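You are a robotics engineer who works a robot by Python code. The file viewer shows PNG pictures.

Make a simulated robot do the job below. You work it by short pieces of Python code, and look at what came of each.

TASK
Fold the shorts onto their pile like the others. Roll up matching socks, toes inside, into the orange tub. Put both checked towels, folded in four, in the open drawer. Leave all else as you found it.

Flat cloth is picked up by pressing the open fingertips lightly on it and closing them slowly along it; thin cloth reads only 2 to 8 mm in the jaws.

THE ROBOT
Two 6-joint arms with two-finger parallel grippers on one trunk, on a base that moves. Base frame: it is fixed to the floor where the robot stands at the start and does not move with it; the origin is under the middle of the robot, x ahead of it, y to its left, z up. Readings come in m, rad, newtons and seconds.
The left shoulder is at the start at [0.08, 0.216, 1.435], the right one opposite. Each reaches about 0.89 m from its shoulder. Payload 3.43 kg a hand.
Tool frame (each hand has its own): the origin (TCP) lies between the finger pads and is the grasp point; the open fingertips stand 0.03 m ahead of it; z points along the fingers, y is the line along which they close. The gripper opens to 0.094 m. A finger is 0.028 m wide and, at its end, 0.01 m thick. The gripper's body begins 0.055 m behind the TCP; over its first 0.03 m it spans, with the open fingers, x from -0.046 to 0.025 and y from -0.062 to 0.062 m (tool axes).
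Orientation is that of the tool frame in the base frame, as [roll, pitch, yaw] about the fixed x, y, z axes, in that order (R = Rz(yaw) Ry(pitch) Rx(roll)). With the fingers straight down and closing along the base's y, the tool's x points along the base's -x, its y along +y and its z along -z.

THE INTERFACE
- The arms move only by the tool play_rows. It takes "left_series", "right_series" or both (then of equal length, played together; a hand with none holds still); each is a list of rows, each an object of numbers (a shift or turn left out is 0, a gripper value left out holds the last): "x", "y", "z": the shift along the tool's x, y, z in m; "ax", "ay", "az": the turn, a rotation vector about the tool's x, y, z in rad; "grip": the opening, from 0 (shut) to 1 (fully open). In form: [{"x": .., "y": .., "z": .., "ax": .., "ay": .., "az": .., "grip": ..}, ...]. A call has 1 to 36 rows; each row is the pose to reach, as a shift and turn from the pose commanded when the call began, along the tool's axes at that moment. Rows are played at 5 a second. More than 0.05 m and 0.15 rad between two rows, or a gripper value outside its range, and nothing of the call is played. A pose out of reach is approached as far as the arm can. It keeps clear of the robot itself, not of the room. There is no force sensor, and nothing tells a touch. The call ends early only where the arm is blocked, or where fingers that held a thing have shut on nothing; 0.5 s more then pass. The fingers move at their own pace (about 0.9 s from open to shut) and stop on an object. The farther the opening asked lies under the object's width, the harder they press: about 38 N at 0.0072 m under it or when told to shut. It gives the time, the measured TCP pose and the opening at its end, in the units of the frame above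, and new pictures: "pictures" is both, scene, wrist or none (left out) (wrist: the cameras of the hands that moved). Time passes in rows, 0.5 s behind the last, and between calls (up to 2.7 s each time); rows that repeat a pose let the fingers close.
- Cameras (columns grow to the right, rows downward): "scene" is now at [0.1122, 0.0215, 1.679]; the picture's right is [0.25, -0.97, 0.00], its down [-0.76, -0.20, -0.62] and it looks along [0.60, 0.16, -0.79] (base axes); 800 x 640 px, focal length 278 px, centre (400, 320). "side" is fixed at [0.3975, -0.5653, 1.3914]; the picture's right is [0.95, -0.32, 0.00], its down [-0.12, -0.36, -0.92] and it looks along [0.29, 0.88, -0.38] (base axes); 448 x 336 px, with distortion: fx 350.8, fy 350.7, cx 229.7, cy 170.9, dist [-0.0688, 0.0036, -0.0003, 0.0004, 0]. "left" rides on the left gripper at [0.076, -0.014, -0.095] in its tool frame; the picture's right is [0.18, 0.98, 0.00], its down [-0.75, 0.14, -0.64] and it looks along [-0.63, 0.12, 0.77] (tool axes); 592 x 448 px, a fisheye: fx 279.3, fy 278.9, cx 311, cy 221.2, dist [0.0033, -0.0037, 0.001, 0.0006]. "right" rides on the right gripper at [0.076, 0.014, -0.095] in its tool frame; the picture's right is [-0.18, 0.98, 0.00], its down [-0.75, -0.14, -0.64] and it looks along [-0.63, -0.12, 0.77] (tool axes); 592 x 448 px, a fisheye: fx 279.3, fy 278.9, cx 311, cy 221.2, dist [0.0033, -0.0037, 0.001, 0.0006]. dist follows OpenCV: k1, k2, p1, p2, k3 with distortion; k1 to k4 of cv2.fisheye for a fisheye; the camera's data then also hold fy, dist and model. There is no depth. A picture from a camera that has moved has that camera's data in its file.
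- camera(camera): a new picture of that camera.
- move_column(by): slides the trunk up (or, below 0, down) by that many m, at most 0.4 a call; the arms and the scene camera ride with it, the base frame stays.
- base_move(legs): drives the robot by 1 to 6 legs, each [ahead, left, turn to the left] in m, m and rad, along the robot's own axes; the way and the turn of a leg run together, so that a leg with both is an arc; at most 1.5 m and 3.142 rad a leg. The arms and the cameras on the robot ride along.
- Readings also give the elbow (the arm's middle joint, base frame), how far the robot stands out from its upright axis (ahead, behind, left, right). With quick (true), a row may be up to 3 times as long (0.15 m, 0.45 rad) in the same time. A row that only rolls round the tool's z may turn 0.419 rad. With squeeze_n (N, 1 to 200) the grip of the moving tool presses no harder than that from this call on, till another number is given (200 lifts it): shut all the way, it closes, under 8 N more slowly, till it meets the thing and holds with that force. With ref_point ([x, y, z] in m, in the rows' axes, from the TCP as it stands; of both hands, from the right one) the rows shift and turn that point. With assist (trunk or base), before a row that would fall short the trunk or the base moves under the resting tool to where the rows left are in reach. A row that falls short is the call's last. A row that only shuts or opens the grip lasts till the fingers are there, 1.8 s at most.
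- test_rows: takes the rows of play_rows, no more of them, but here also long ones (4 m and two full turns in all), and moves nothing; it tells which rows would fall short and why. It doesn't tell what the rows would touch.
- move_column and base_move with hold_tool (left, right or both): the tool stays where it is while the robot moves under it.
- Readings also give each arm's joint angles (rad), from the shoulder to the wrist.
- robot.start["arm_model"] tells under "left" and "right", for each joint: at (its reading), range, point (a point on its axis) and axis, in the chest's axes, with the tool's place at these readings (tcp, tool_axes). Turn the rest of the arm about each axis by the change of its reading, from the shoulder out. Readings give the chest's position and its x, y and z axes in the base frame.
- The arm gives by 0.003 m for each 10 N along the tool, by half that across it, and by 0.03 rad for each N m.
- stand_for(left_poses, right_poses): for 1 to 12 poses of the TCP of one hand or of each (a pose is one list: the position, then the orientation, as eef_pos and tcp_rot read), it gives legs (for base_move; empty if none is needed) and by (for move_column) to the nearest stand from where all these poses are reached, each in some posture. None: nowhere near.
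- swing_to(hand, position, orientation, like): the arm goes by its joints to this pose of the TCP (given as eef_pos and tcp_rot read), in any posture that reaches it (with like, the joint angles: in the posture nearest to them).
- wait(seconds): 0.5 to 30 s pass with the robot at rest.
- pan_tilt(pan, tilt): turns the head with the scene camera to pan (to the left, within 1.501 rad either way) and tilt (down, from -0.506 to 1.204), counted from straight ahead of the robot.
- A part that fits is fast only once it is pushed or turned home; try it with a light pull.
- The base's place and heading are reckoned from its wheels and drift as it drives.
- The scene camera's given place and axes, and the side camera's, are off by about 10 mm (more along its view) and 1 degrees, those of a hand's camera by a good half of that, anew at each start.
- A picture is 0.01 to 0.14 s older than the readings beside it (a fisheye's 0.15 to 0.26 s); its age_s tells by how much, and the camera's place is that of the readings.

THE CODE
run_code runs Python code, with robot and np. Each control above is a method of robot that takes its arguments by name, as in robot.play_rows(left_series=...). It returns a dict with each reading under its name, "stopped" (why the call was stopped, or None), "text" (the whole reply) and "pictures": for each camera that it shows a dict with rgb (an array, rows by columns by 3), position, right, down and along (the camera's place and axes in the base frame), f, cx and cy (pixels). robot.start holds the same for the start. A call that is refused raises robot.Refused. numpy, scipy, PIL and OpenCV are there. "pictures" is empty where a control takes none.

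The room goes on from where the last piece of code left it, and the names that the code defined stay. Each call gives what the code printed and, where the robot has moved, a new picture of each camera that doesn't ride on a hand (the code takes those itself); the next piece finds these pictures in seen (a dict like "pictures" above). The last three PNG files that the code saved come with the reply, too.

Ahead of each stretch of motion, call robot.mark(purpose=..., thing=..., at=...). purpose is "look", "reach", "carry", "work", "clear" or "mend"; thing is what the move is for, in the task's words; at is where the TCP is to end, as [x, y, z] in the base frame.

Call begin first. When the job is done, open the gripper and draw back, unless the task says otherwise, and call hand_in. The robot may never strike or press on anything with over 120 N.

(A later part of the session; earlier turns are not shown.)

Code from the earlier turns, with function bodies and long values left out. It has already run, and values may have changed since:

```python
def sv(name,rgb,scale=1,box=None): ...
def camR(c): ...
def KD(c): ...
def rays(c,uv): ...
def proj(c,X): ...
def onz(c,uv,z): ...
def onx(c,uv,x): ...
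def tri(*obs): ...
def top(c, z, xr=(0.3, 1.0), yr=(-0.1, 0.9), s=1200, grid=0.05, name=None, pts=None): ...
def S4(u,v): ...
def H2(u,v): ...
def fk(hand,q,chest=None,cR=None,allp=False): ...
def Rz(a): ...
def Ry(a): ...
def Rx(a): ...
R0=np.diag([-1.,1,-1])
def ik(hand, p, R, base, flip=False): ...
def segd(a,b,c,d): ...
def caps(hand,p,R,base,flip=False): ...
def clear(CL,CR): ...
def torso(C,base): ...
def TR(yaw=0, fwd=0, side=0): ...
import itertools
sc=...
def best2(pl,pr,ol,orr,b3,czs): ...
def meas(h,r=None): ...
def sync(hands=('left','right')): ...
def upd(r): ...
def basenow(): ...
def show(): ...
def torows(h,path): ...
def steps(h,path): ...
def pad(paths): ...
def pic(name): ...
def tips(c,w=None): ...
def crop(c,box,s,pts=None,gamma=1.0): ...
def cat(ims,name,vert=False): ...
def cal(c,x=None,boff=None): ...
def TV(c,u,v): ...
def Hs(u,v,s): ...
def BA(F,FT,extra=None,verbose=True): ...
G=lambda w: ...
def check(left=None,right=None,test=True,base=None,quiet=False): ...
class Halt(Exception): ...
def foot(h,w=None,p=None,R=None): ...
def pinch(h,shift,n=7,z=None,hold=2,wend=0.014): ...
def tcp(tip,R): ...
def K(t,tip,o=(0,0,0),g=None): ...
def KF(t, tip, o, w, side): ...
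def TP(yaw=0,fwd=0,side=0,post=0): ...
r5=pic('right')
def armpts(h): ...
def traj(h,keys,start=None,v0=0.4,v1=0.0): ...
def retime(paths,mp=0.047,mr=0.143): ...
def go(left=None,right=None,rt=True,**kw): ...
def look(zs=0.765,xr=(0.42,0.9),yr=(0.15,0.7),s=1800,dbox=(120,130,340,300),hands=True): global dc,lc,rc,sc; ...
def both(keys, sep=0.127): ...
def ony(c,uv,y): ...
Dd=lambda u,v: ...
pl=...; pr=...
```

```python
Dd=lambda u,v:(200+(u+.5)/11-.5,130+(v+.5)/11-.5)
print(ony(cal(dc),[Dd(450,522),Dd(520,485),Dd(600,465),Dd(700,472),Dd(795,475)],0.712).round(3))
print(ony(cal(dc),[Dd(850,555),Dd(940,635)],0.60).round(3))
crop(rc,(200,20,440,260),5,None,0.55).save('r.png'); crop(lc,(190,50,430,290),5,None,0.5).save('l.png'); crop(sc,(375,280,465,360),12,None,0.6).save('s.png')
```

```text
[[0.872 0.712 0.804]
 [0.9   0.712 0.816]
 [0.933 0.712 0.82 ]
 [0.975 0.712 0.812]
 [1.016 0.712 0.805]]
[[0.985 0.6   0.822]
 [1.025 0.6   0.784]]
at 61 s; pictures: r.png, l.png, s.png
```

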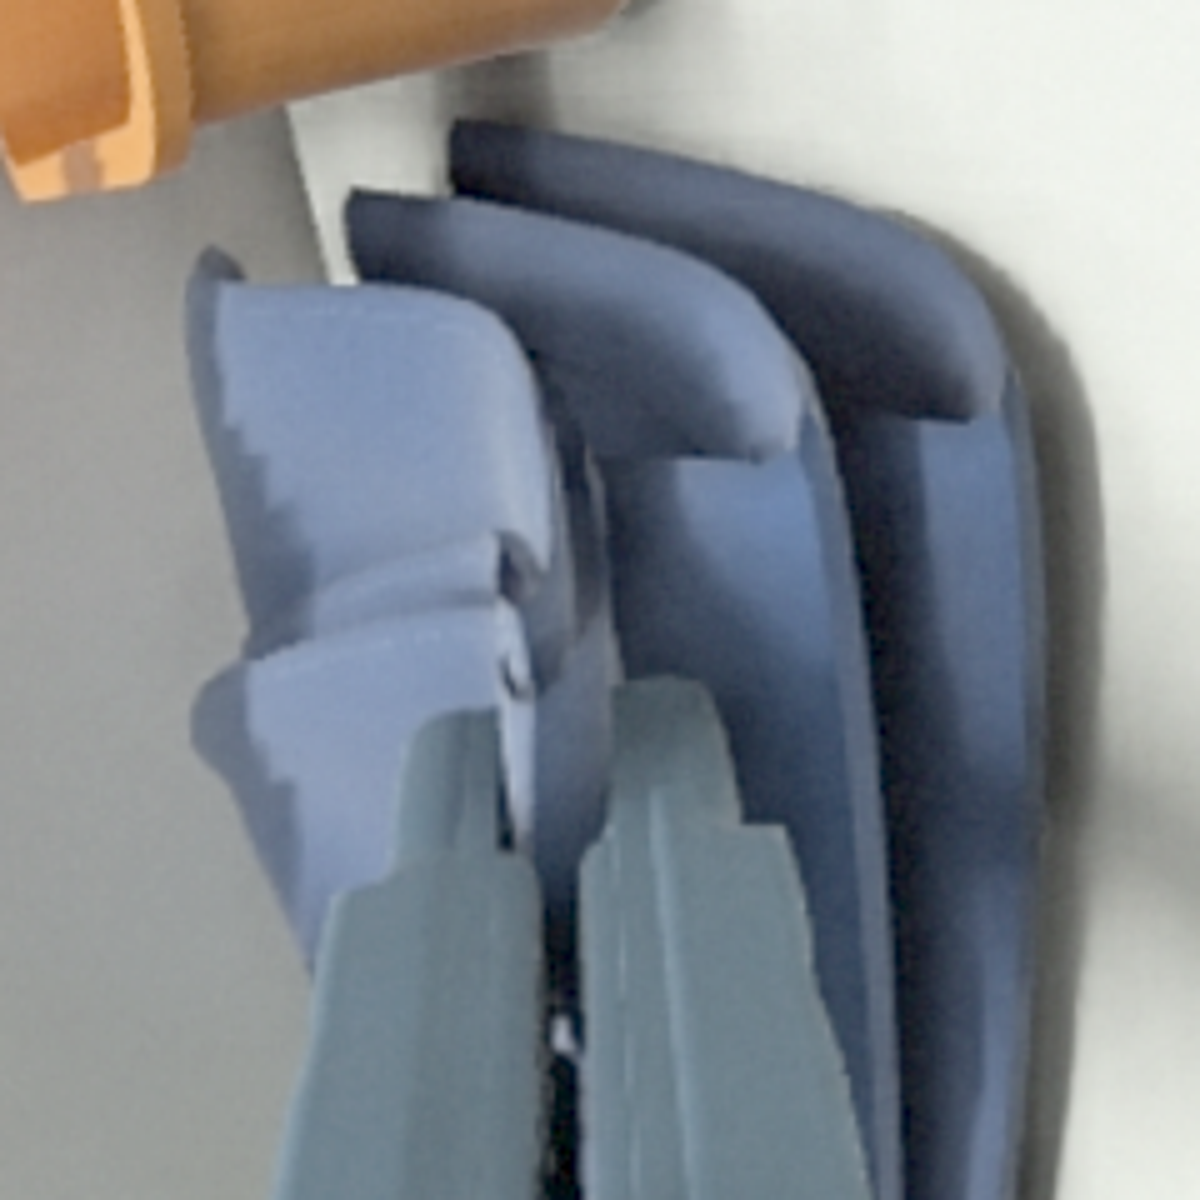

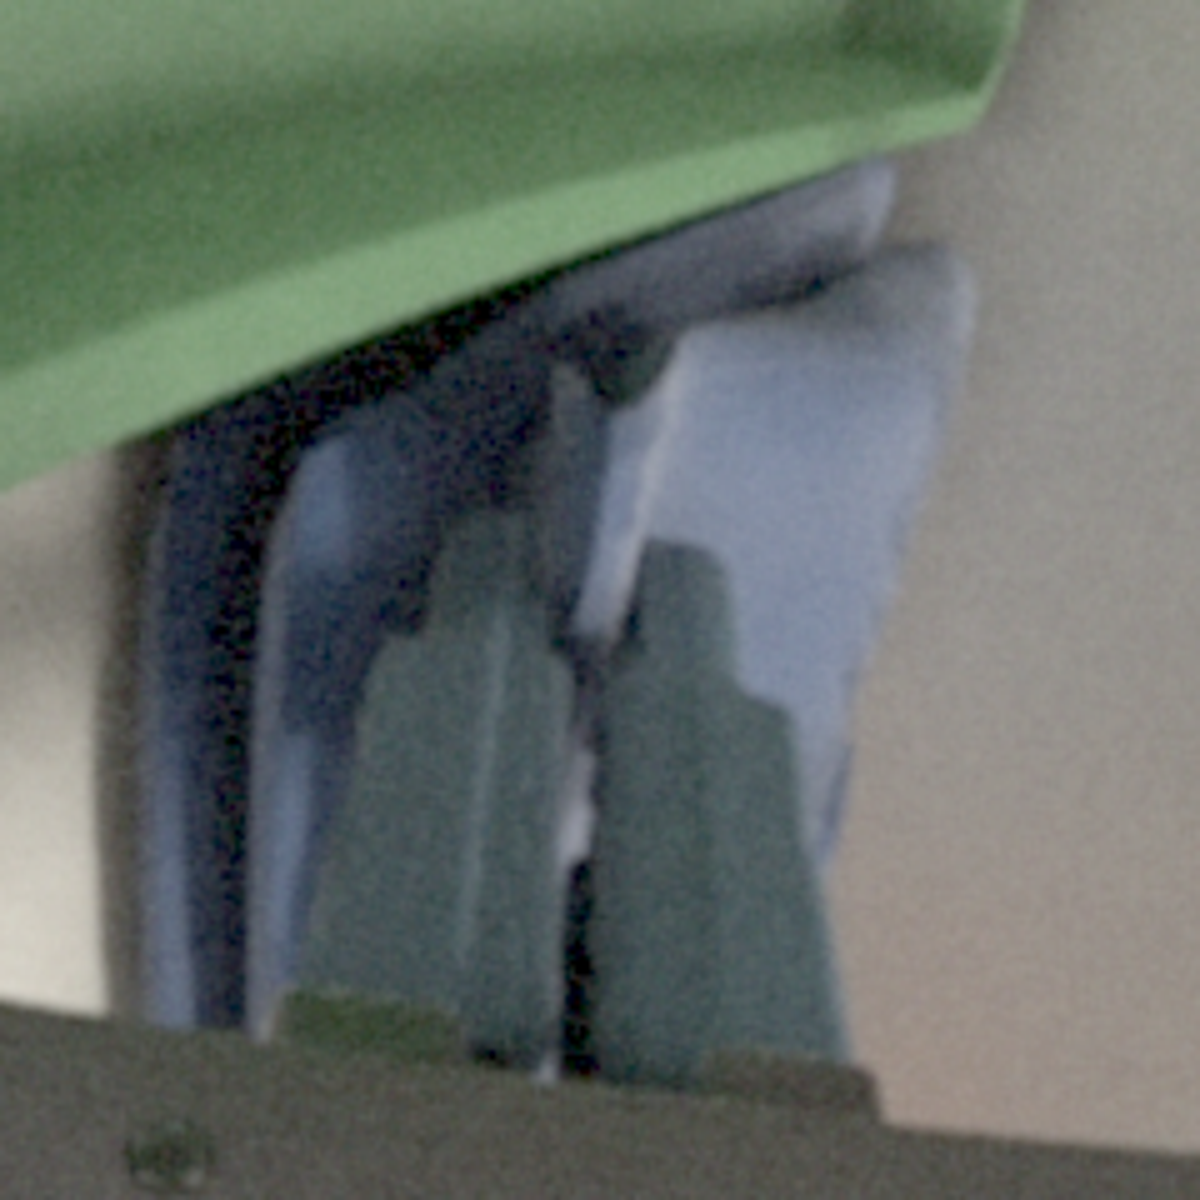

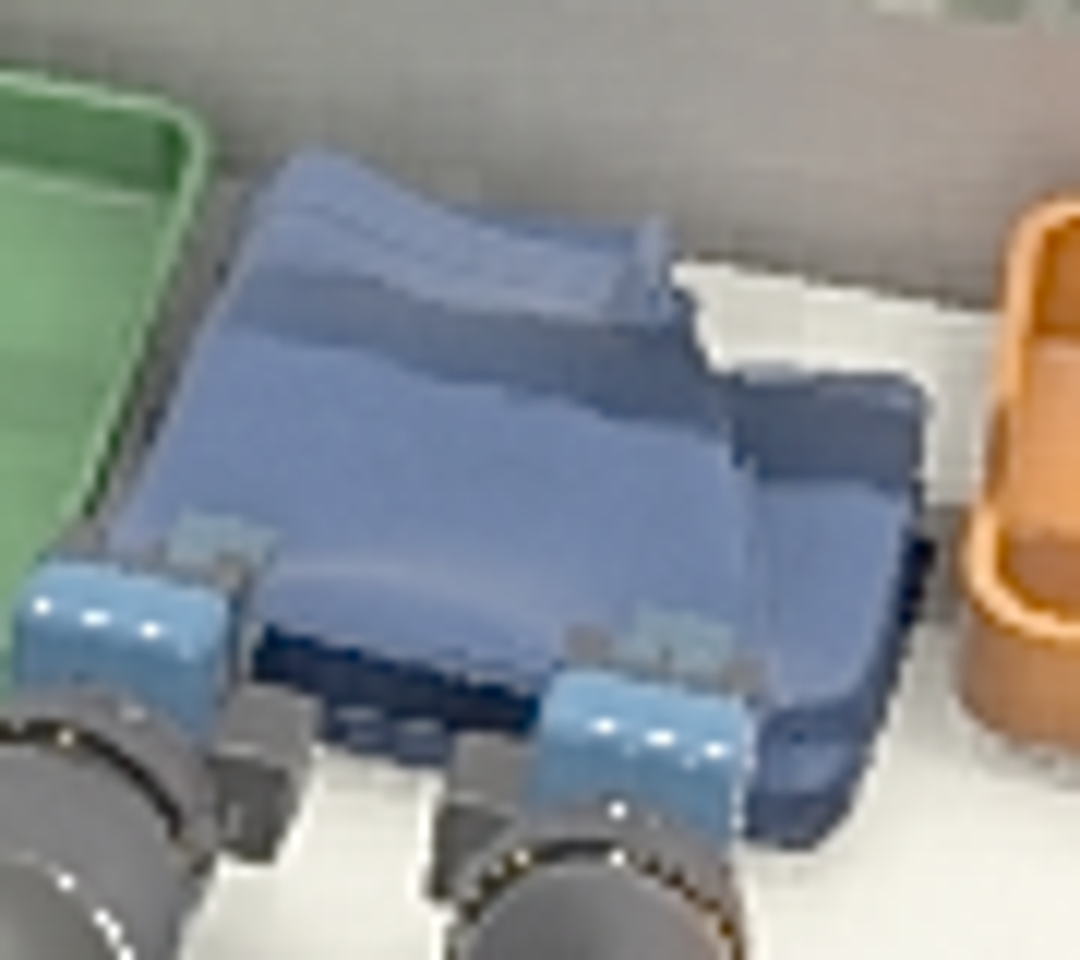

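```python
def rel(yaw,y,low):
    R=TP(yaw,63); tip=np.array([0.841,y,0.801]); lf=tip+low*0.004*R[:,1]
    return [K(4,tip,R,0),KF(7,lf+[-0.001,0,0],R,0.032,low),KF(8,lf+[-0.002,0,0],R,0.032,low),KF(13,lf+[-0.045,0,0.002],R,0.032,low),K(18,(0.75,y+(0.02 if yaw<0 else -0.04),0.86),TP(yaw,50),G(0.032))]
pl=traj('left',rel(-90,0.692,-1)); pr=traj('right',rel(90,0.565,1))
for p in(pl,pr):
    for i in range(4,7): p[i]=(p[i][0],p[i][1],max(p[i][2],G(0.016)))
robot.mark(purpose='clear',thing='shorts',at=[0.73,0.71,0.88])
go(pl,pr)
look(0.80,(0.7,1.1),(0.4,0.85),dbox=(200,130,300,220),s=2400)
```

```text
rows 18 {'left': (0.0202, 0.067), 'right': (0.0227, 0.067)} arms/torso/joint margin/short [0.017 0.022 0.507 0.   ]
every row is in reach
t 65.3 stopped None base [0.1913, 0.5105, -0.001] chest z 1.3001
  left [0.7259 0.712  0.8784] err mm [-1.1  0.  -0.9] rot err [-0.002  0.    -0.002] w 0.0315 q [-0.042, -0.141, 0.0, 2.061, -0.035, -1.047, -1.525]
  right [0.7257 0.5245 0.8785] err mm [-1.3 -0.5 -0.8] rot err [-0.     0.003  0.007] w 0.032 q [-0.658, 0.073, 0.0, 1.833, -0.517, -1.199, -0.913]
wall 33.7
at 65 s; pictures: scene, side, r.png, t1.png, d.png
```

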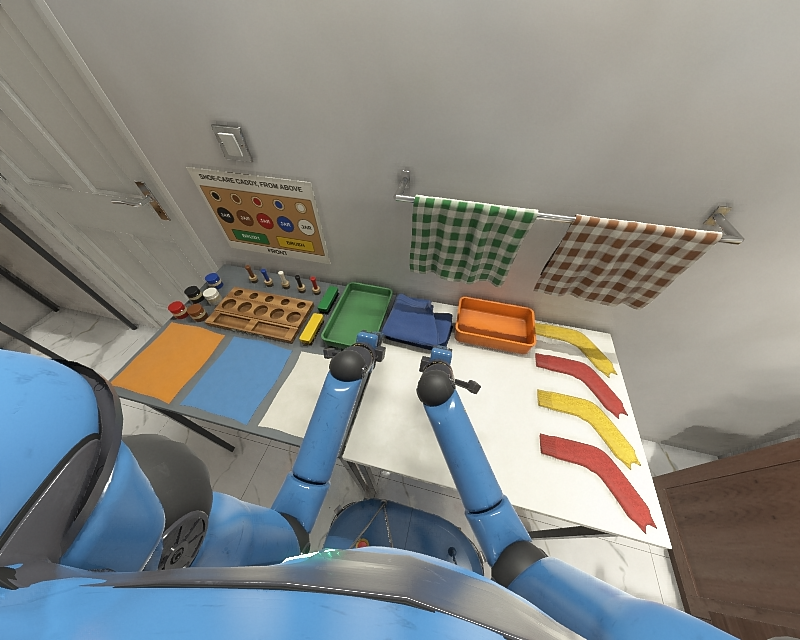

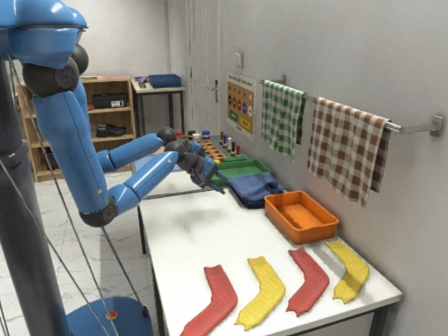

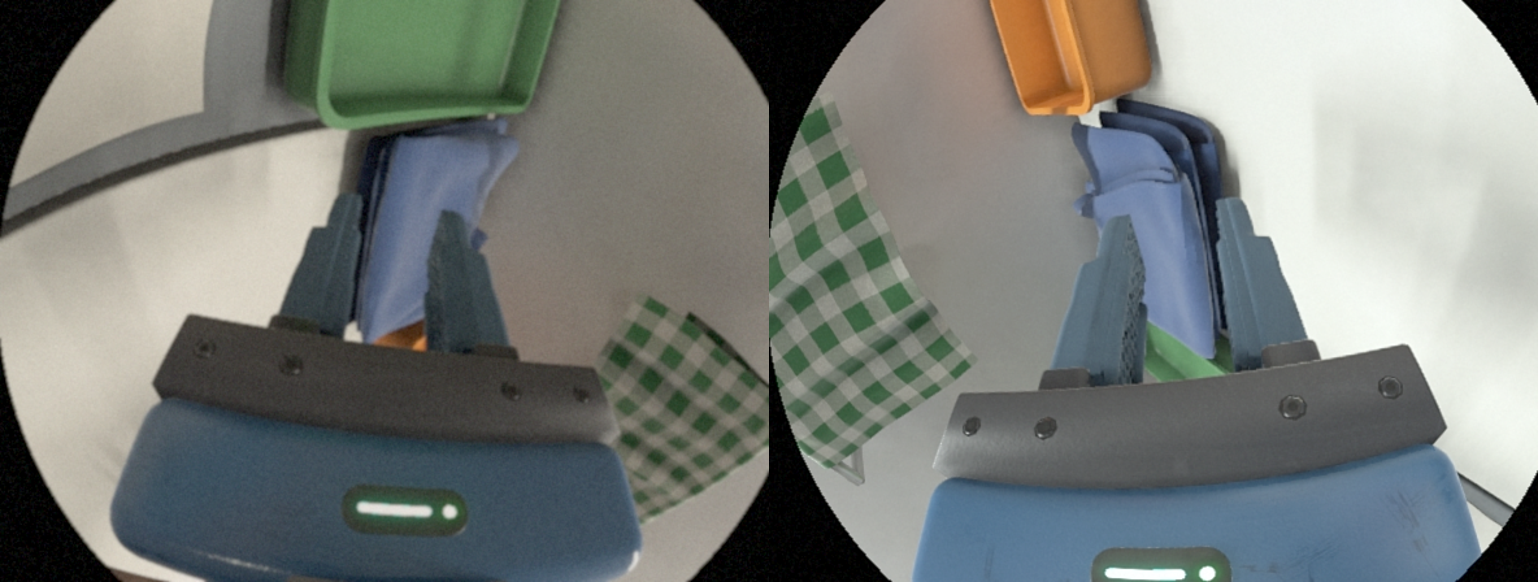

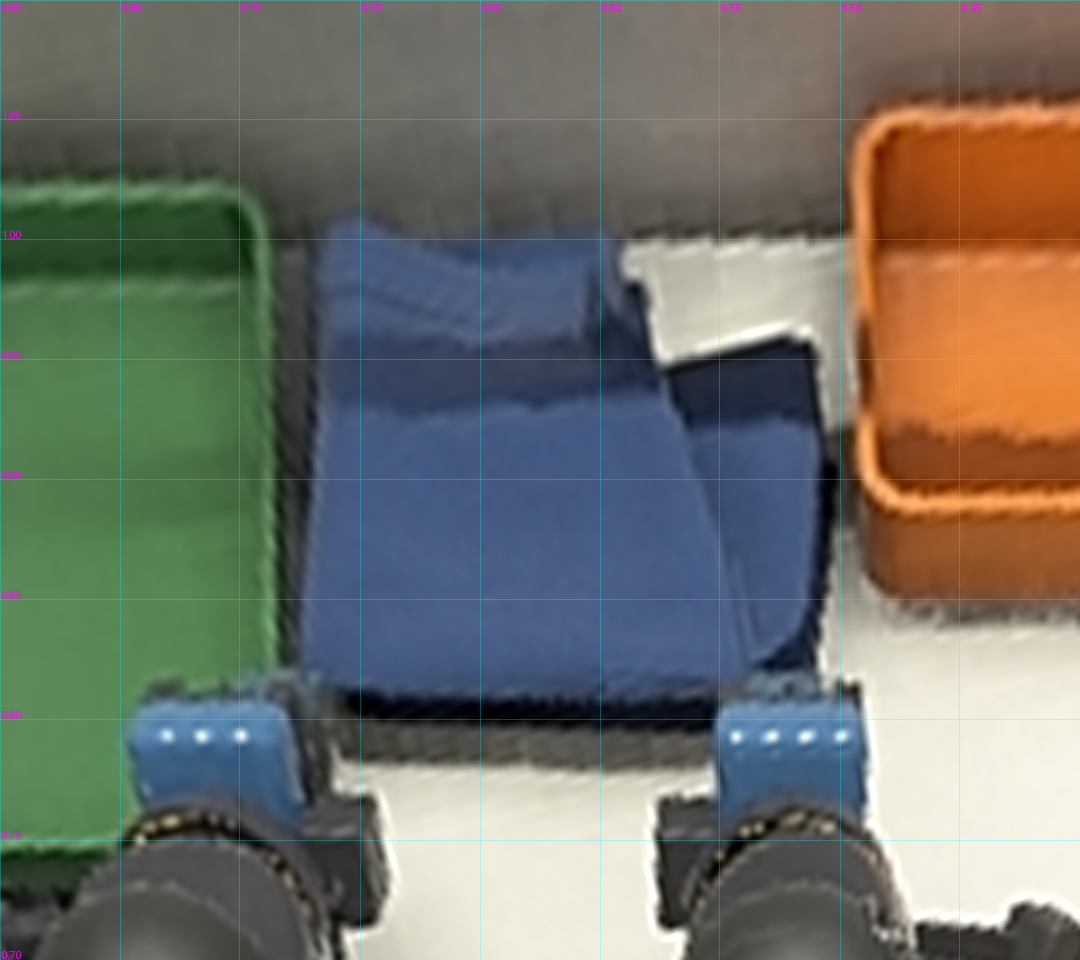

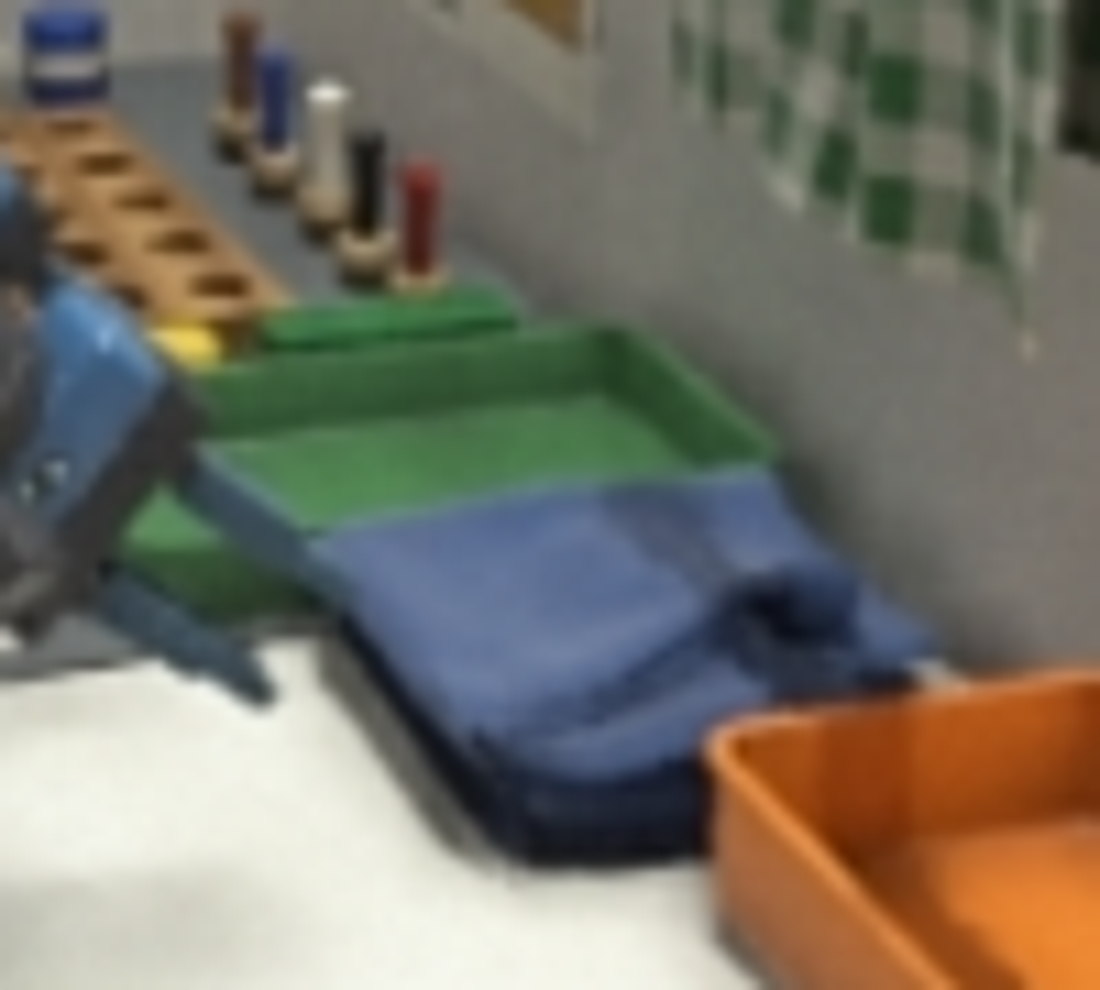

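```python
rc=pic('right'); lc=pic('left')
crop(rc,(220,60,360,220),7,None,0.6).rotate(-90,expand=True).save('r.png'); crop(lc,(260,70,420,280),5,None,0.55).rotate(90,expand=True).save('l.png')
print(tri((cal(rc),Hs(1077-769,203,1.3)),(cal(dc),Dd(825,555)),(cal(lc),Hs(486,238,1.3))))
print(tri((cal(rc),Hs(1075-769,124,1.3)),(cal(sc),proj(cal(sc),[[0.959,0.512,0.8]])[0])))
print(ony(cal(dc),[Dd(320,535),Dd(450,505),Dd(600,483),Dd(765,470)],0.716).round(3))
```

```text
(array([0.9782, 0.5996, 0.8179]), [0.0054, 0.0054, 0.0026])
(array([0.9582, 0.5125, 0.8006]), [0.0006, 0.0006])
[[0.821 0.716 0.804]
 [0.873 0.716 0.809]
 [0.935 0.716 0.81 ]
 [1.005 0.716 0.807]]
at 65 s; pictures: r.png, l.png
```

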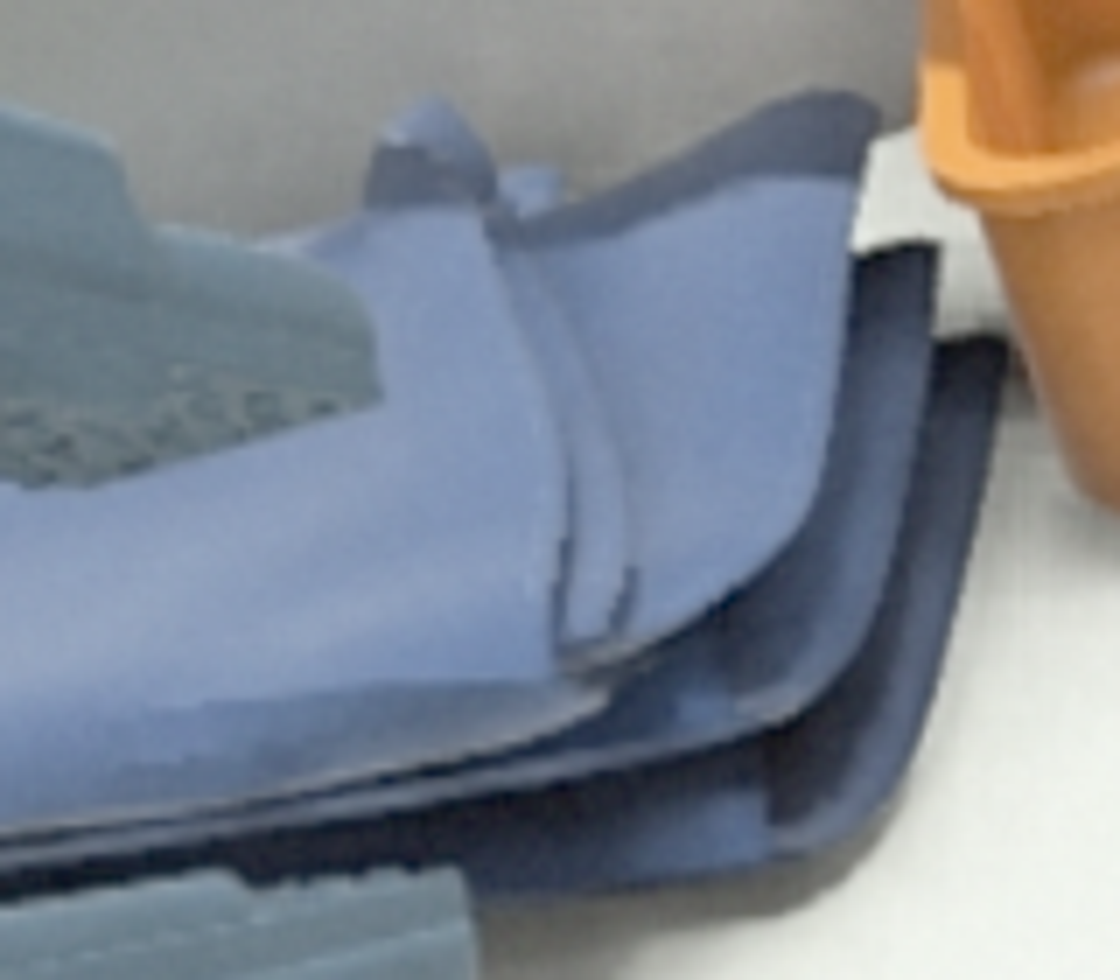

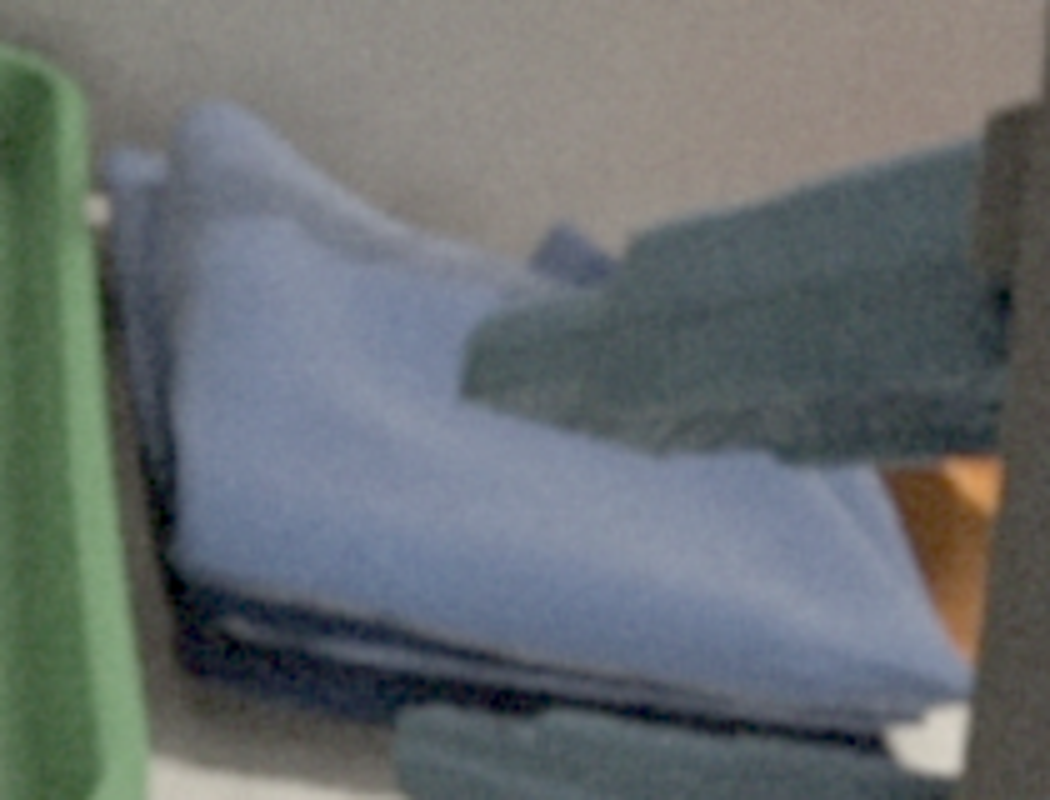

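```python
top(cal(sc),0.764,(0.43,1.08),(-0.08,0.32),s=1800,name='t1.png',grid=0.05); top(cal(r5),0.764,(0.56,0.96),(-0.06,0.3),s=3000,name='t2.png',grid=0.02)
Dp=lambda u,v:(120+(u+.5)/5-.5,130+(v+.5)/5-.5)
TVz=lambda c,x,y,z: proj(cal(c),[[x,y,z]])[0]
print('rim near right',tri((cal(dc),Dp(872,503)),(cal(sc),TVz(sc,0.903,0.24,0.79))))
print('rim near left',tri((cal(dc),Dp(724,335)),(cal(sc),TVz(sc,0.908,0.488,0.79))))
print('rim far right',tri((cal(dc),Dp(1092,458)),(cal(sc),TVz(sc,1.058,0.236,0.79))))
top(cal(sc),0.822,(0.8,1.1),(0.15,0.55),s=2400,name='t3.png',grid=0.02);
```

```text
rim near right (array([0.8787, 0.2513, 0.8171]), [0.0021, 0.0021])
rim near left (array([0.8844, 0.4897, 0.817 ]), [0.0015, 0.0015])
rim far right (array([1.0304, 0.2474, 0.8197]), [0.0016, 0.0016])
at 65 s; pictures: t1.png, t2.png, t3.png
```

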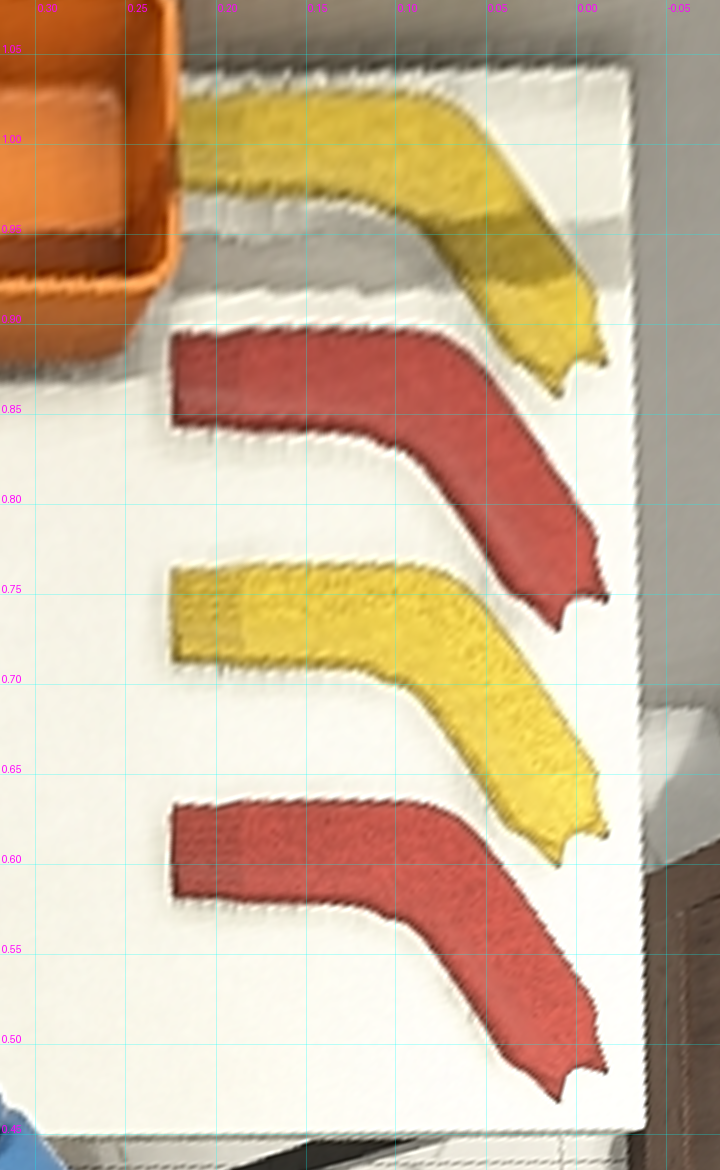

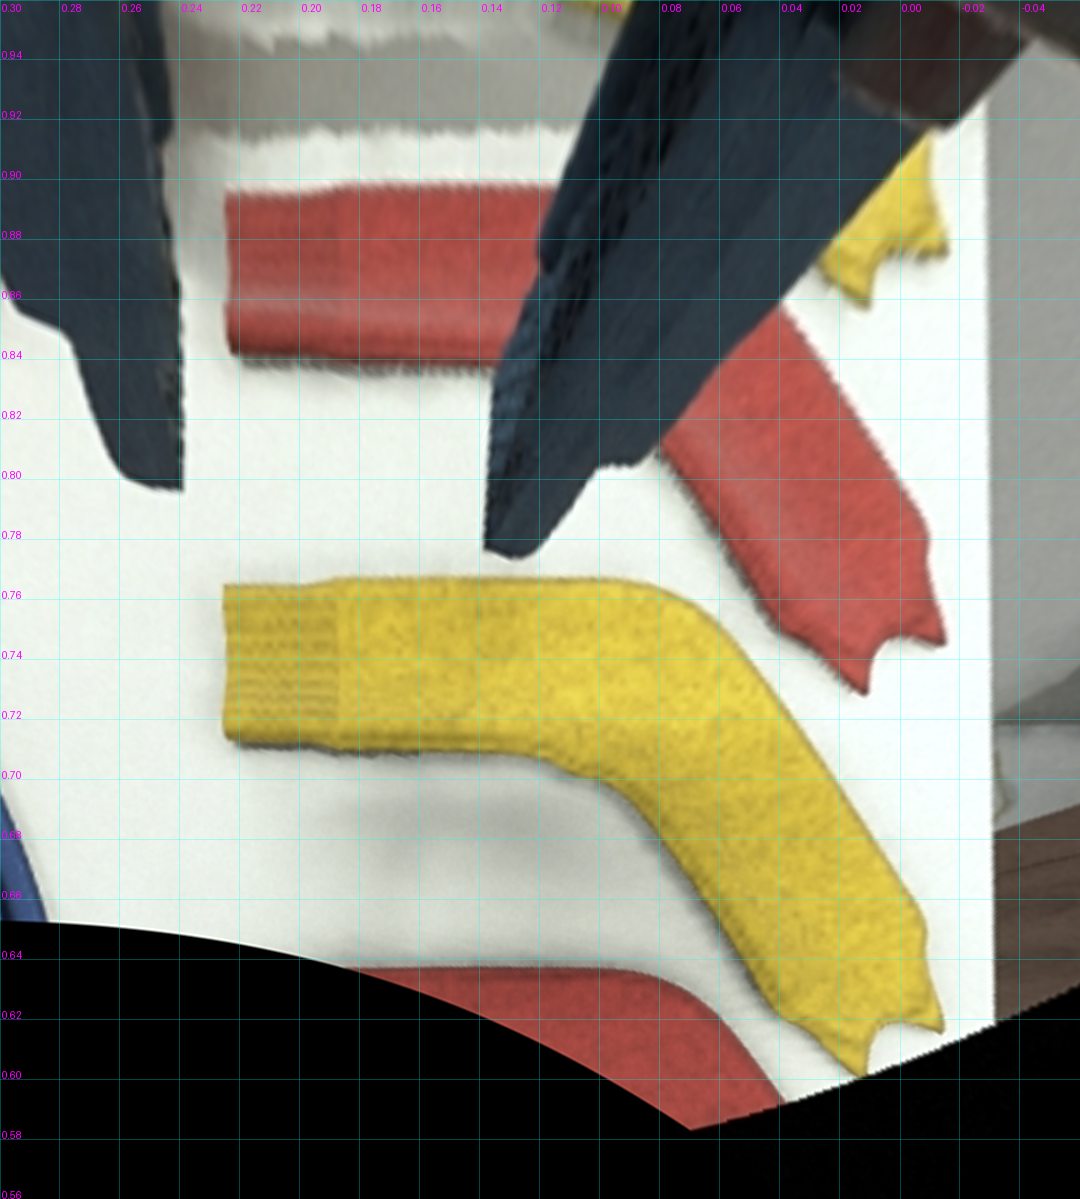

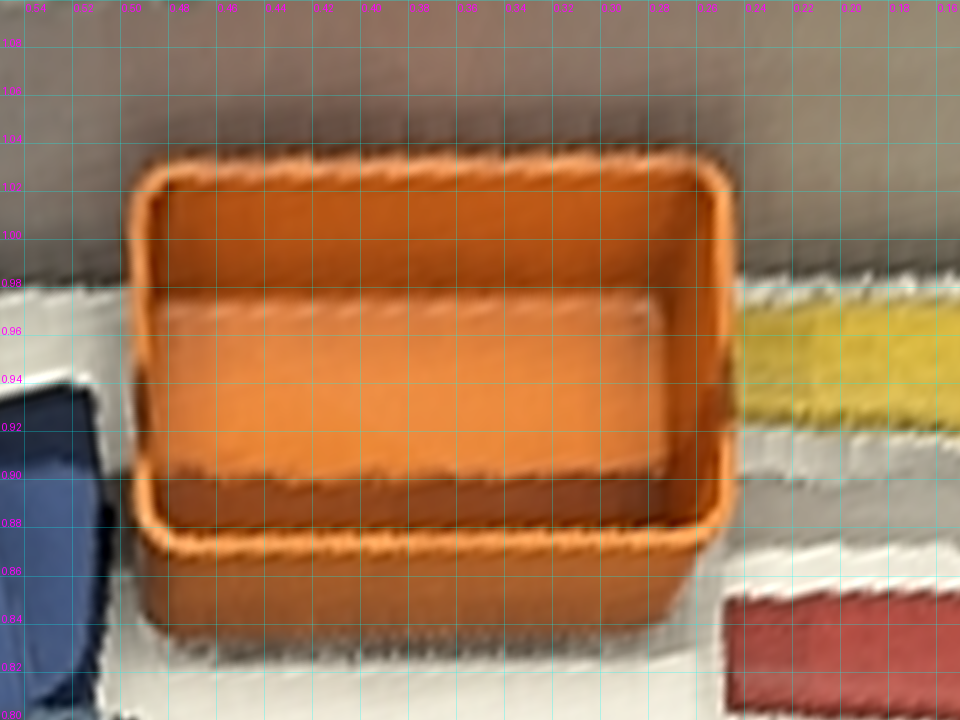

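```python
def RU(hd,phi,cam=-1,side=0):
    # jaws close along heading hd; tips lean toward hd by phi; cam=-1: camera on the right of hd, +1: on its left
    return Rz(np.radians(hd))@Rx(np.radians(side))@Ry(-np.radians(phi))@Rz(np.radians(90 if cam<0 else -90))@R0
print(RU(34,0)[:,0].round(2),RU(34,60)[:,2].round(2))
def ev(h,tip,R,base):
    C,q,sh,mar=caps(h,tcp(tip,R),R,base); 
    lowel=C[0][1][2]-0.06-0.76 if C[0][1][0]>0.38 else 1
    return C,min(mar,-sh*20 if sh>0 else 9,torso(C,base)*10+0.05,lowel*10)
for b3 in[(0.22,0.2,0),(0.22,0.15,0),(0.18,0.2,0),(0.22,0.25,0),(0.25,0.2,0)]:
  print(b3)
  for name,dx,f in(('red',0.131,15),('yel',0.262,40)):
    o=[]
    for cz in(1.2,1.24,1.28,1.32,1.36,1.4):
        base=b3+(cz,); m=[];cl=[]
        for d,z in((dx,0.762),(dx-0.13,0.81),(dx-0.262,0.80),(dx-0.262,0.765)):
            A,a=ev('left',(0.738+d,0.17,z),TR(0,f,0),base); B,b=ev('right',(0.645+d,0.024,z),RU(34,0),base); m+=[a,b]; cl.append(clear(A,B))
        o.append((cz,round(float(min(m)),2),int(np.argmin(m)),round(float(min(cl)),3)))
    print(' ',name,o)
  for name,d in(('yel',0),('red',-0.131)):
   for cam in(-1,1):
    o=[]
    for cz in(1.28,1.34,1.4,1.46):
        base=b3+(cz,)
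        m=[ev('right',(x+d,y,0.775),RU(hd,ph,cam),base)[1] for x,y,hd in((0.63,0.012,34),(0.71,0.065,34),(0.738,0.12,90),(0.738,0.19,90)) for ph in(-30,0,65)]
        o.append((cz,round(float(min(m)),2),int(np.argmin(m))))
    print('  roll',name,cam,o)
```

```text
[ 0.56 -0.83  0.  ] [ 0.72  0.48 -0.5 ]
(0.22, 0.2, 0)
  red [(1.2, -0.34, 5, 0.011), (1.24, -0.21, 3, 0.011), (1.28, -0.08, 3, 0.011), (1.32, 0.05, 3, 0.011), (1.36, 0.17, 3, 0.011), (1.4, -0.37, 0, 0.011)]
  yel [(1.2, -0.31, 5, 0.011), (1.24, -0.18, 5, 0.011), (1.28, -0.2, 0, 0.011), (1.32, -0.61, 0, 0.011), (1.36, -1.05, 0, 0.011), (1.4, -1.52, 0, 0.011)]
  roll yel -1 [(1.28, -0.49, 2), (1.34, -0.44, 2), (1.4, -0.32, 2), (1.46, -1.11, 8)]
  roll yel 1 [(1.28, -0.49, 2), (1.34, -0.44, 2), (1.4, -0.32, 2), (1.46, -1.11, 8)]
  roll red -1 [(1.28, -1.21, 2), (1.34, -1.25, 2), (1.4, -1.14, 2), (1.46, -0.8, 2)]
  roll red 1 [(1.28, -1.21, 2), (1.34, -1.25, 2), (1.4, -1.14, 2), (1.46, -0.8, 2)]
(0.22, 0.15, 0)
  red [(1.2, -0.35, 5, 0.011), (1.24, -0.2, 3, 0.011), (1.28, -0.08, 3, 0.011), (1.32, 0.05, 3, 0.011), (1.36, 0.17, 3, 0.011), (1.4, -0.05, 0, 0.011)]
  yel [(1.2, -0.3, 5, 0.011), (1.24, -0.17, 5, 0.011), (1.28, -0.04, 5, 0.011), (1.32, -0.3, 0, 0.011), (1.36, -0.75, 0, 0.011), (1.4, -1.23, 0, 0.011)]
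  roll yel -1 [(1.28, -0.3, 0), (1.34, -0.14, 2), (1.4, -0.67, 9), (1.46, -1.41, 9)]
  roll yel 1 [(1.28, -0.3, 0), (1.34, -0.12, 2), (1.4, -0.67, 9), (1.46, -1.41, 9)]
  roll red -1 [(1.28, -1.38, 2), (1.34, -1.46, 2), (1.4, -1.46, 2), (1.46, -1.15, 2)]
  roll red 1 [(1.28, -1.38, 2), (1.34, -1.46, 2), (1.4, -1.46, 2), (1.46, -1.15, 2)]
(0.18, 0.2, 0)
  red [(1.2, -0.35, 5, 0.011), (1.24, -0.2, 5, 0.011), (1.28, -0.06, 3, 0.011), (1.32, -0.12, 0, 0.011), (1.36, -0.53, 0, 0.011), (1.4, -0.96, 0, 0.011)]
  yel [(1.2, -0.27, 5, 0.011), (1.24, -0.49, 0, 0.011), (1.28, -0.85, 0, 0.011), (1.32, -1.24, 0, 0.011), (1.36, -1.66, 0, 0.011), (1.4, -2.11, 0, 0.011)]
  roll yel -1 [(1.28, -0.28, 2), (1.34, -0.22, 2), (1.4, -0.7, 8), (1.46, -1.6, 8)]
  roll yel 1 [(1.28, -0.28, 2), (1.34, -0.22, 2), (1.4, -0.7, 8), (1.46, -1.6, 8)]
  roll red -1 [(1.28, -1.27, 2), (1.34, -1.24, 2), (1.4, -1.06, 2), (1.46, -0.69, 2)]
  roll red 1 [(1.28, -1.27, 2), (1.34, -1.24, 2), (1.4, -1.06, 2), (1.46, -0.69, 2)]
(0.22, 0.25, 0)
  red [(1.2, -0.34, 5, 0.011), (1.24, -0.21, 3, 0.011), (1.28, -0.08, 3, 0.011), (1.32, 0.05, 3, 0.011), (1.36, -0.31, 0, 0.011), (1.4, -0.75, 0, 0.011)]
  yel [(1.2, -0.31, 5, 0.011), (1.24, -0.23, 0, 0.011), (1.28, -0.59, 0, 0.011), (1.32, -0.99, 0, 0.011), (1.36, -1.42, 0, 0.011), (1.4, -1.88, 0, 0.011)]
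  roll yel -1 [(1.28, -0.57, 2), (1.34, -0.46, 2), (1.4, -0.32, 8), (1.46, -1.25, 8)]
  roll yel 1 [(1.28, -0.57, 2), (1.34, -0.46, 2), (1.4, -0.32, 8), (1.46, -1.25, 8)]
  roll red -1 [(1.28, -1.06, 2), (1.34, -0.97, 2), (1.4, -0.78, 2), (1.46, -0.42, 2)]
  roll red 1 [(1.28, -1.06, 2), (1.34, -0.97, 2), (1.4, -0.78, 2), (1.46, -0.42, 2)]
(0.25, 0.2, 0)
  red [(1.2, -0.36, 3, 0.011), (1.24, -0.22, 3, 0.011), (1.28, -0.09, 3, 0.011), (1.32, 0.04, 3, 0.011), (1.36, 0.15, 4, 0.011), (1.4, 0.15, 4, 0.011)]
  yel [(1.2, -0.33, 5, 0.011), (1.24, -0.19, 5, 0.011), (1.28, -0.06, 5, 0.011), (1.32, -0.15, 0, 0.011), (1.36, -0.61, 0, 0.011), (1.4, -1.09, 0, 0.011)]
  roll yel -1 [(1.28, -0.67, 2), (1.34, -0.63, 2), (1.4, -0.51, 2), (1.46, -0.76, 8)]
  roll yel 1 [(1.28, -0.67, 2), (1.34, -0.63, 2), (1.4, -0.51, 2), (1.46, -0.76, 8)]
  roll red -1 [(1.28, -0.67, 2), (1.34, -0.66, 2), (1.4, -0.67, 2), (1.46, -0.55, 2)]
  roll red 1 [(1.28, -0.67, 2), (1.34, -0.66, 2), (1.4, -0.67, 2), (1.46, -0.55, 2)]
at 65 s; pictures: none, as the robot has not moved
```

```python
for name,d in(('yel',0),('red',-0.131)):
  res=[]
  for h in('right','left'):
   for bx,by,cz in itertools.product((0,0.05,0.1,0.15,0.2),(0.05,0.1,0.15,0.2,0.3),(1.2,1.26,1.32,1.38,1.44)):
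    base=(bx,by,0,cz)
    for cam in(-1,1):
        m=[ev(h,(x+d,y,0.775),RU(hd,ph,cam),base)[1] for x,y,hd in((0.63,0.012,34),(0.71,0.065,34),(0.738,0.19,90)) for ph in(-25,65)]
        res.append((round(float(min(m)),2),h,cam,base,int(np.argmin(m))))
  res.sort(key=lambda r:-r[0]); print(name); [print(' ',r) for r in res[:10]]
C,q,sh,mar=caps('right',tcp((0.63,0.012,0.775),RU(34,65)),RU(34,65),(0.22,0.15,0,1.34)); print(q.round(2),C[0][1].round(2),torso(C,(0.22,0.15,0,1.34)))
```

```text
yel
  (-0.09, 'right', -1, (0.15, 0.2, 0, 1.32), 1)
  (-0.09, 'right', 1, (0.15, 0.2, 0, 1.32), 1)
  (-0.09, 'right', 1, (0.15, 0.3, 0, 1.32), 5)
  (-0.12, 'right', -1, (0.15, 0.3, 0, 1.32), 1)
  (-0.12, 'right', -1, (0.2, 0.15, 0, 1.32), 0)
  (-0.12, 'right', 1, (0.2, 0.15, 0, 1.32), 0)
  (-0.14, 'right', -1, (0.1, 0.3, 0, 1.26), 5)
  (-0.14, 'right', 1, (0.1, 0.3, 0, 1.26), 5)
  (-0.14, 'left', -1, (0.2, 0.05, 0, 1.26), 1)
  (-0.14, 'left', 1, (0.2, 0.05, 0, 1.26), 1)
red
  (0.0, 'right', -1, (0.15, 0.1, 0, 1.38), 0)
  (0.0, 'right', 1, (0.15, 0.1, 0, 1.38), 0)
  (-0.02, 'right', 1, (0.2, 0.1, 0, 1.38), 0)
  (-0.04, 'right', 1, (0.05, 0.3, 0, 1.32), 0)
  (-0.08, 'right', -1, (0.05, 0.3, 0, 1.32), 1)
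  (-0.08, 'right', -1, (0.2, 0.05, 0, 1.38), 4)
  (-0.08, 'right', 1, (0.2, 0.05, 0, 1.38), 4)
  (-0.08, 'left', 1, (0.05, 0.05, 0, 1.26), 1)
  (-0.09, 'right', -1, (0.05, 0.15, 0, 1.32), 0)
  (-0.09, 'right', 1, (0.05, 0.15, 0, 1.32), 0)
[ 0.26 -0.48  0.    1.76  1.24 -0.81 -3.14] [ 0.17 -0.03  1.  ] -0.01722619411271252
at 65 s; pictures: none, as the robot has not moved
```

```python
robot.mark(purpose='reach',thing='red socks',at=[0.745,0.33,0.93])
upd(robot.base_move(legs=[[0.022,-0.38,0]])); upd(robot.move_column(by=0.05)); sync(); show()
look(0.764,(0.42,1.08),(-0.1,0.55),s=1600,dbox=None)
crop(sc,(440,330,800,640),3).save('s.png')
```

```text
t 73.3 stopped None base [0.2095, 0.1566, -0.003] chest z 1.3496
  left [0.7459 0.3572 0.9276] err mm [0. 0. 0.] rot err [0. 0. 0.] w 0.0315 q [-0.042, -0.14, 0.0, 2.059, -0.035, -1.047, -1.525]
  right [0.7456 0.1695 0.9277] err mm [0. 0. 0.] rot err [0. 0. 0.] w 0.032 q [-0.658, 0.075, 0.0, 1.831, -0.518, -1.199, -0.911]
at 73 s; pictures: scene, side, r.png, t1.png, s.png
```

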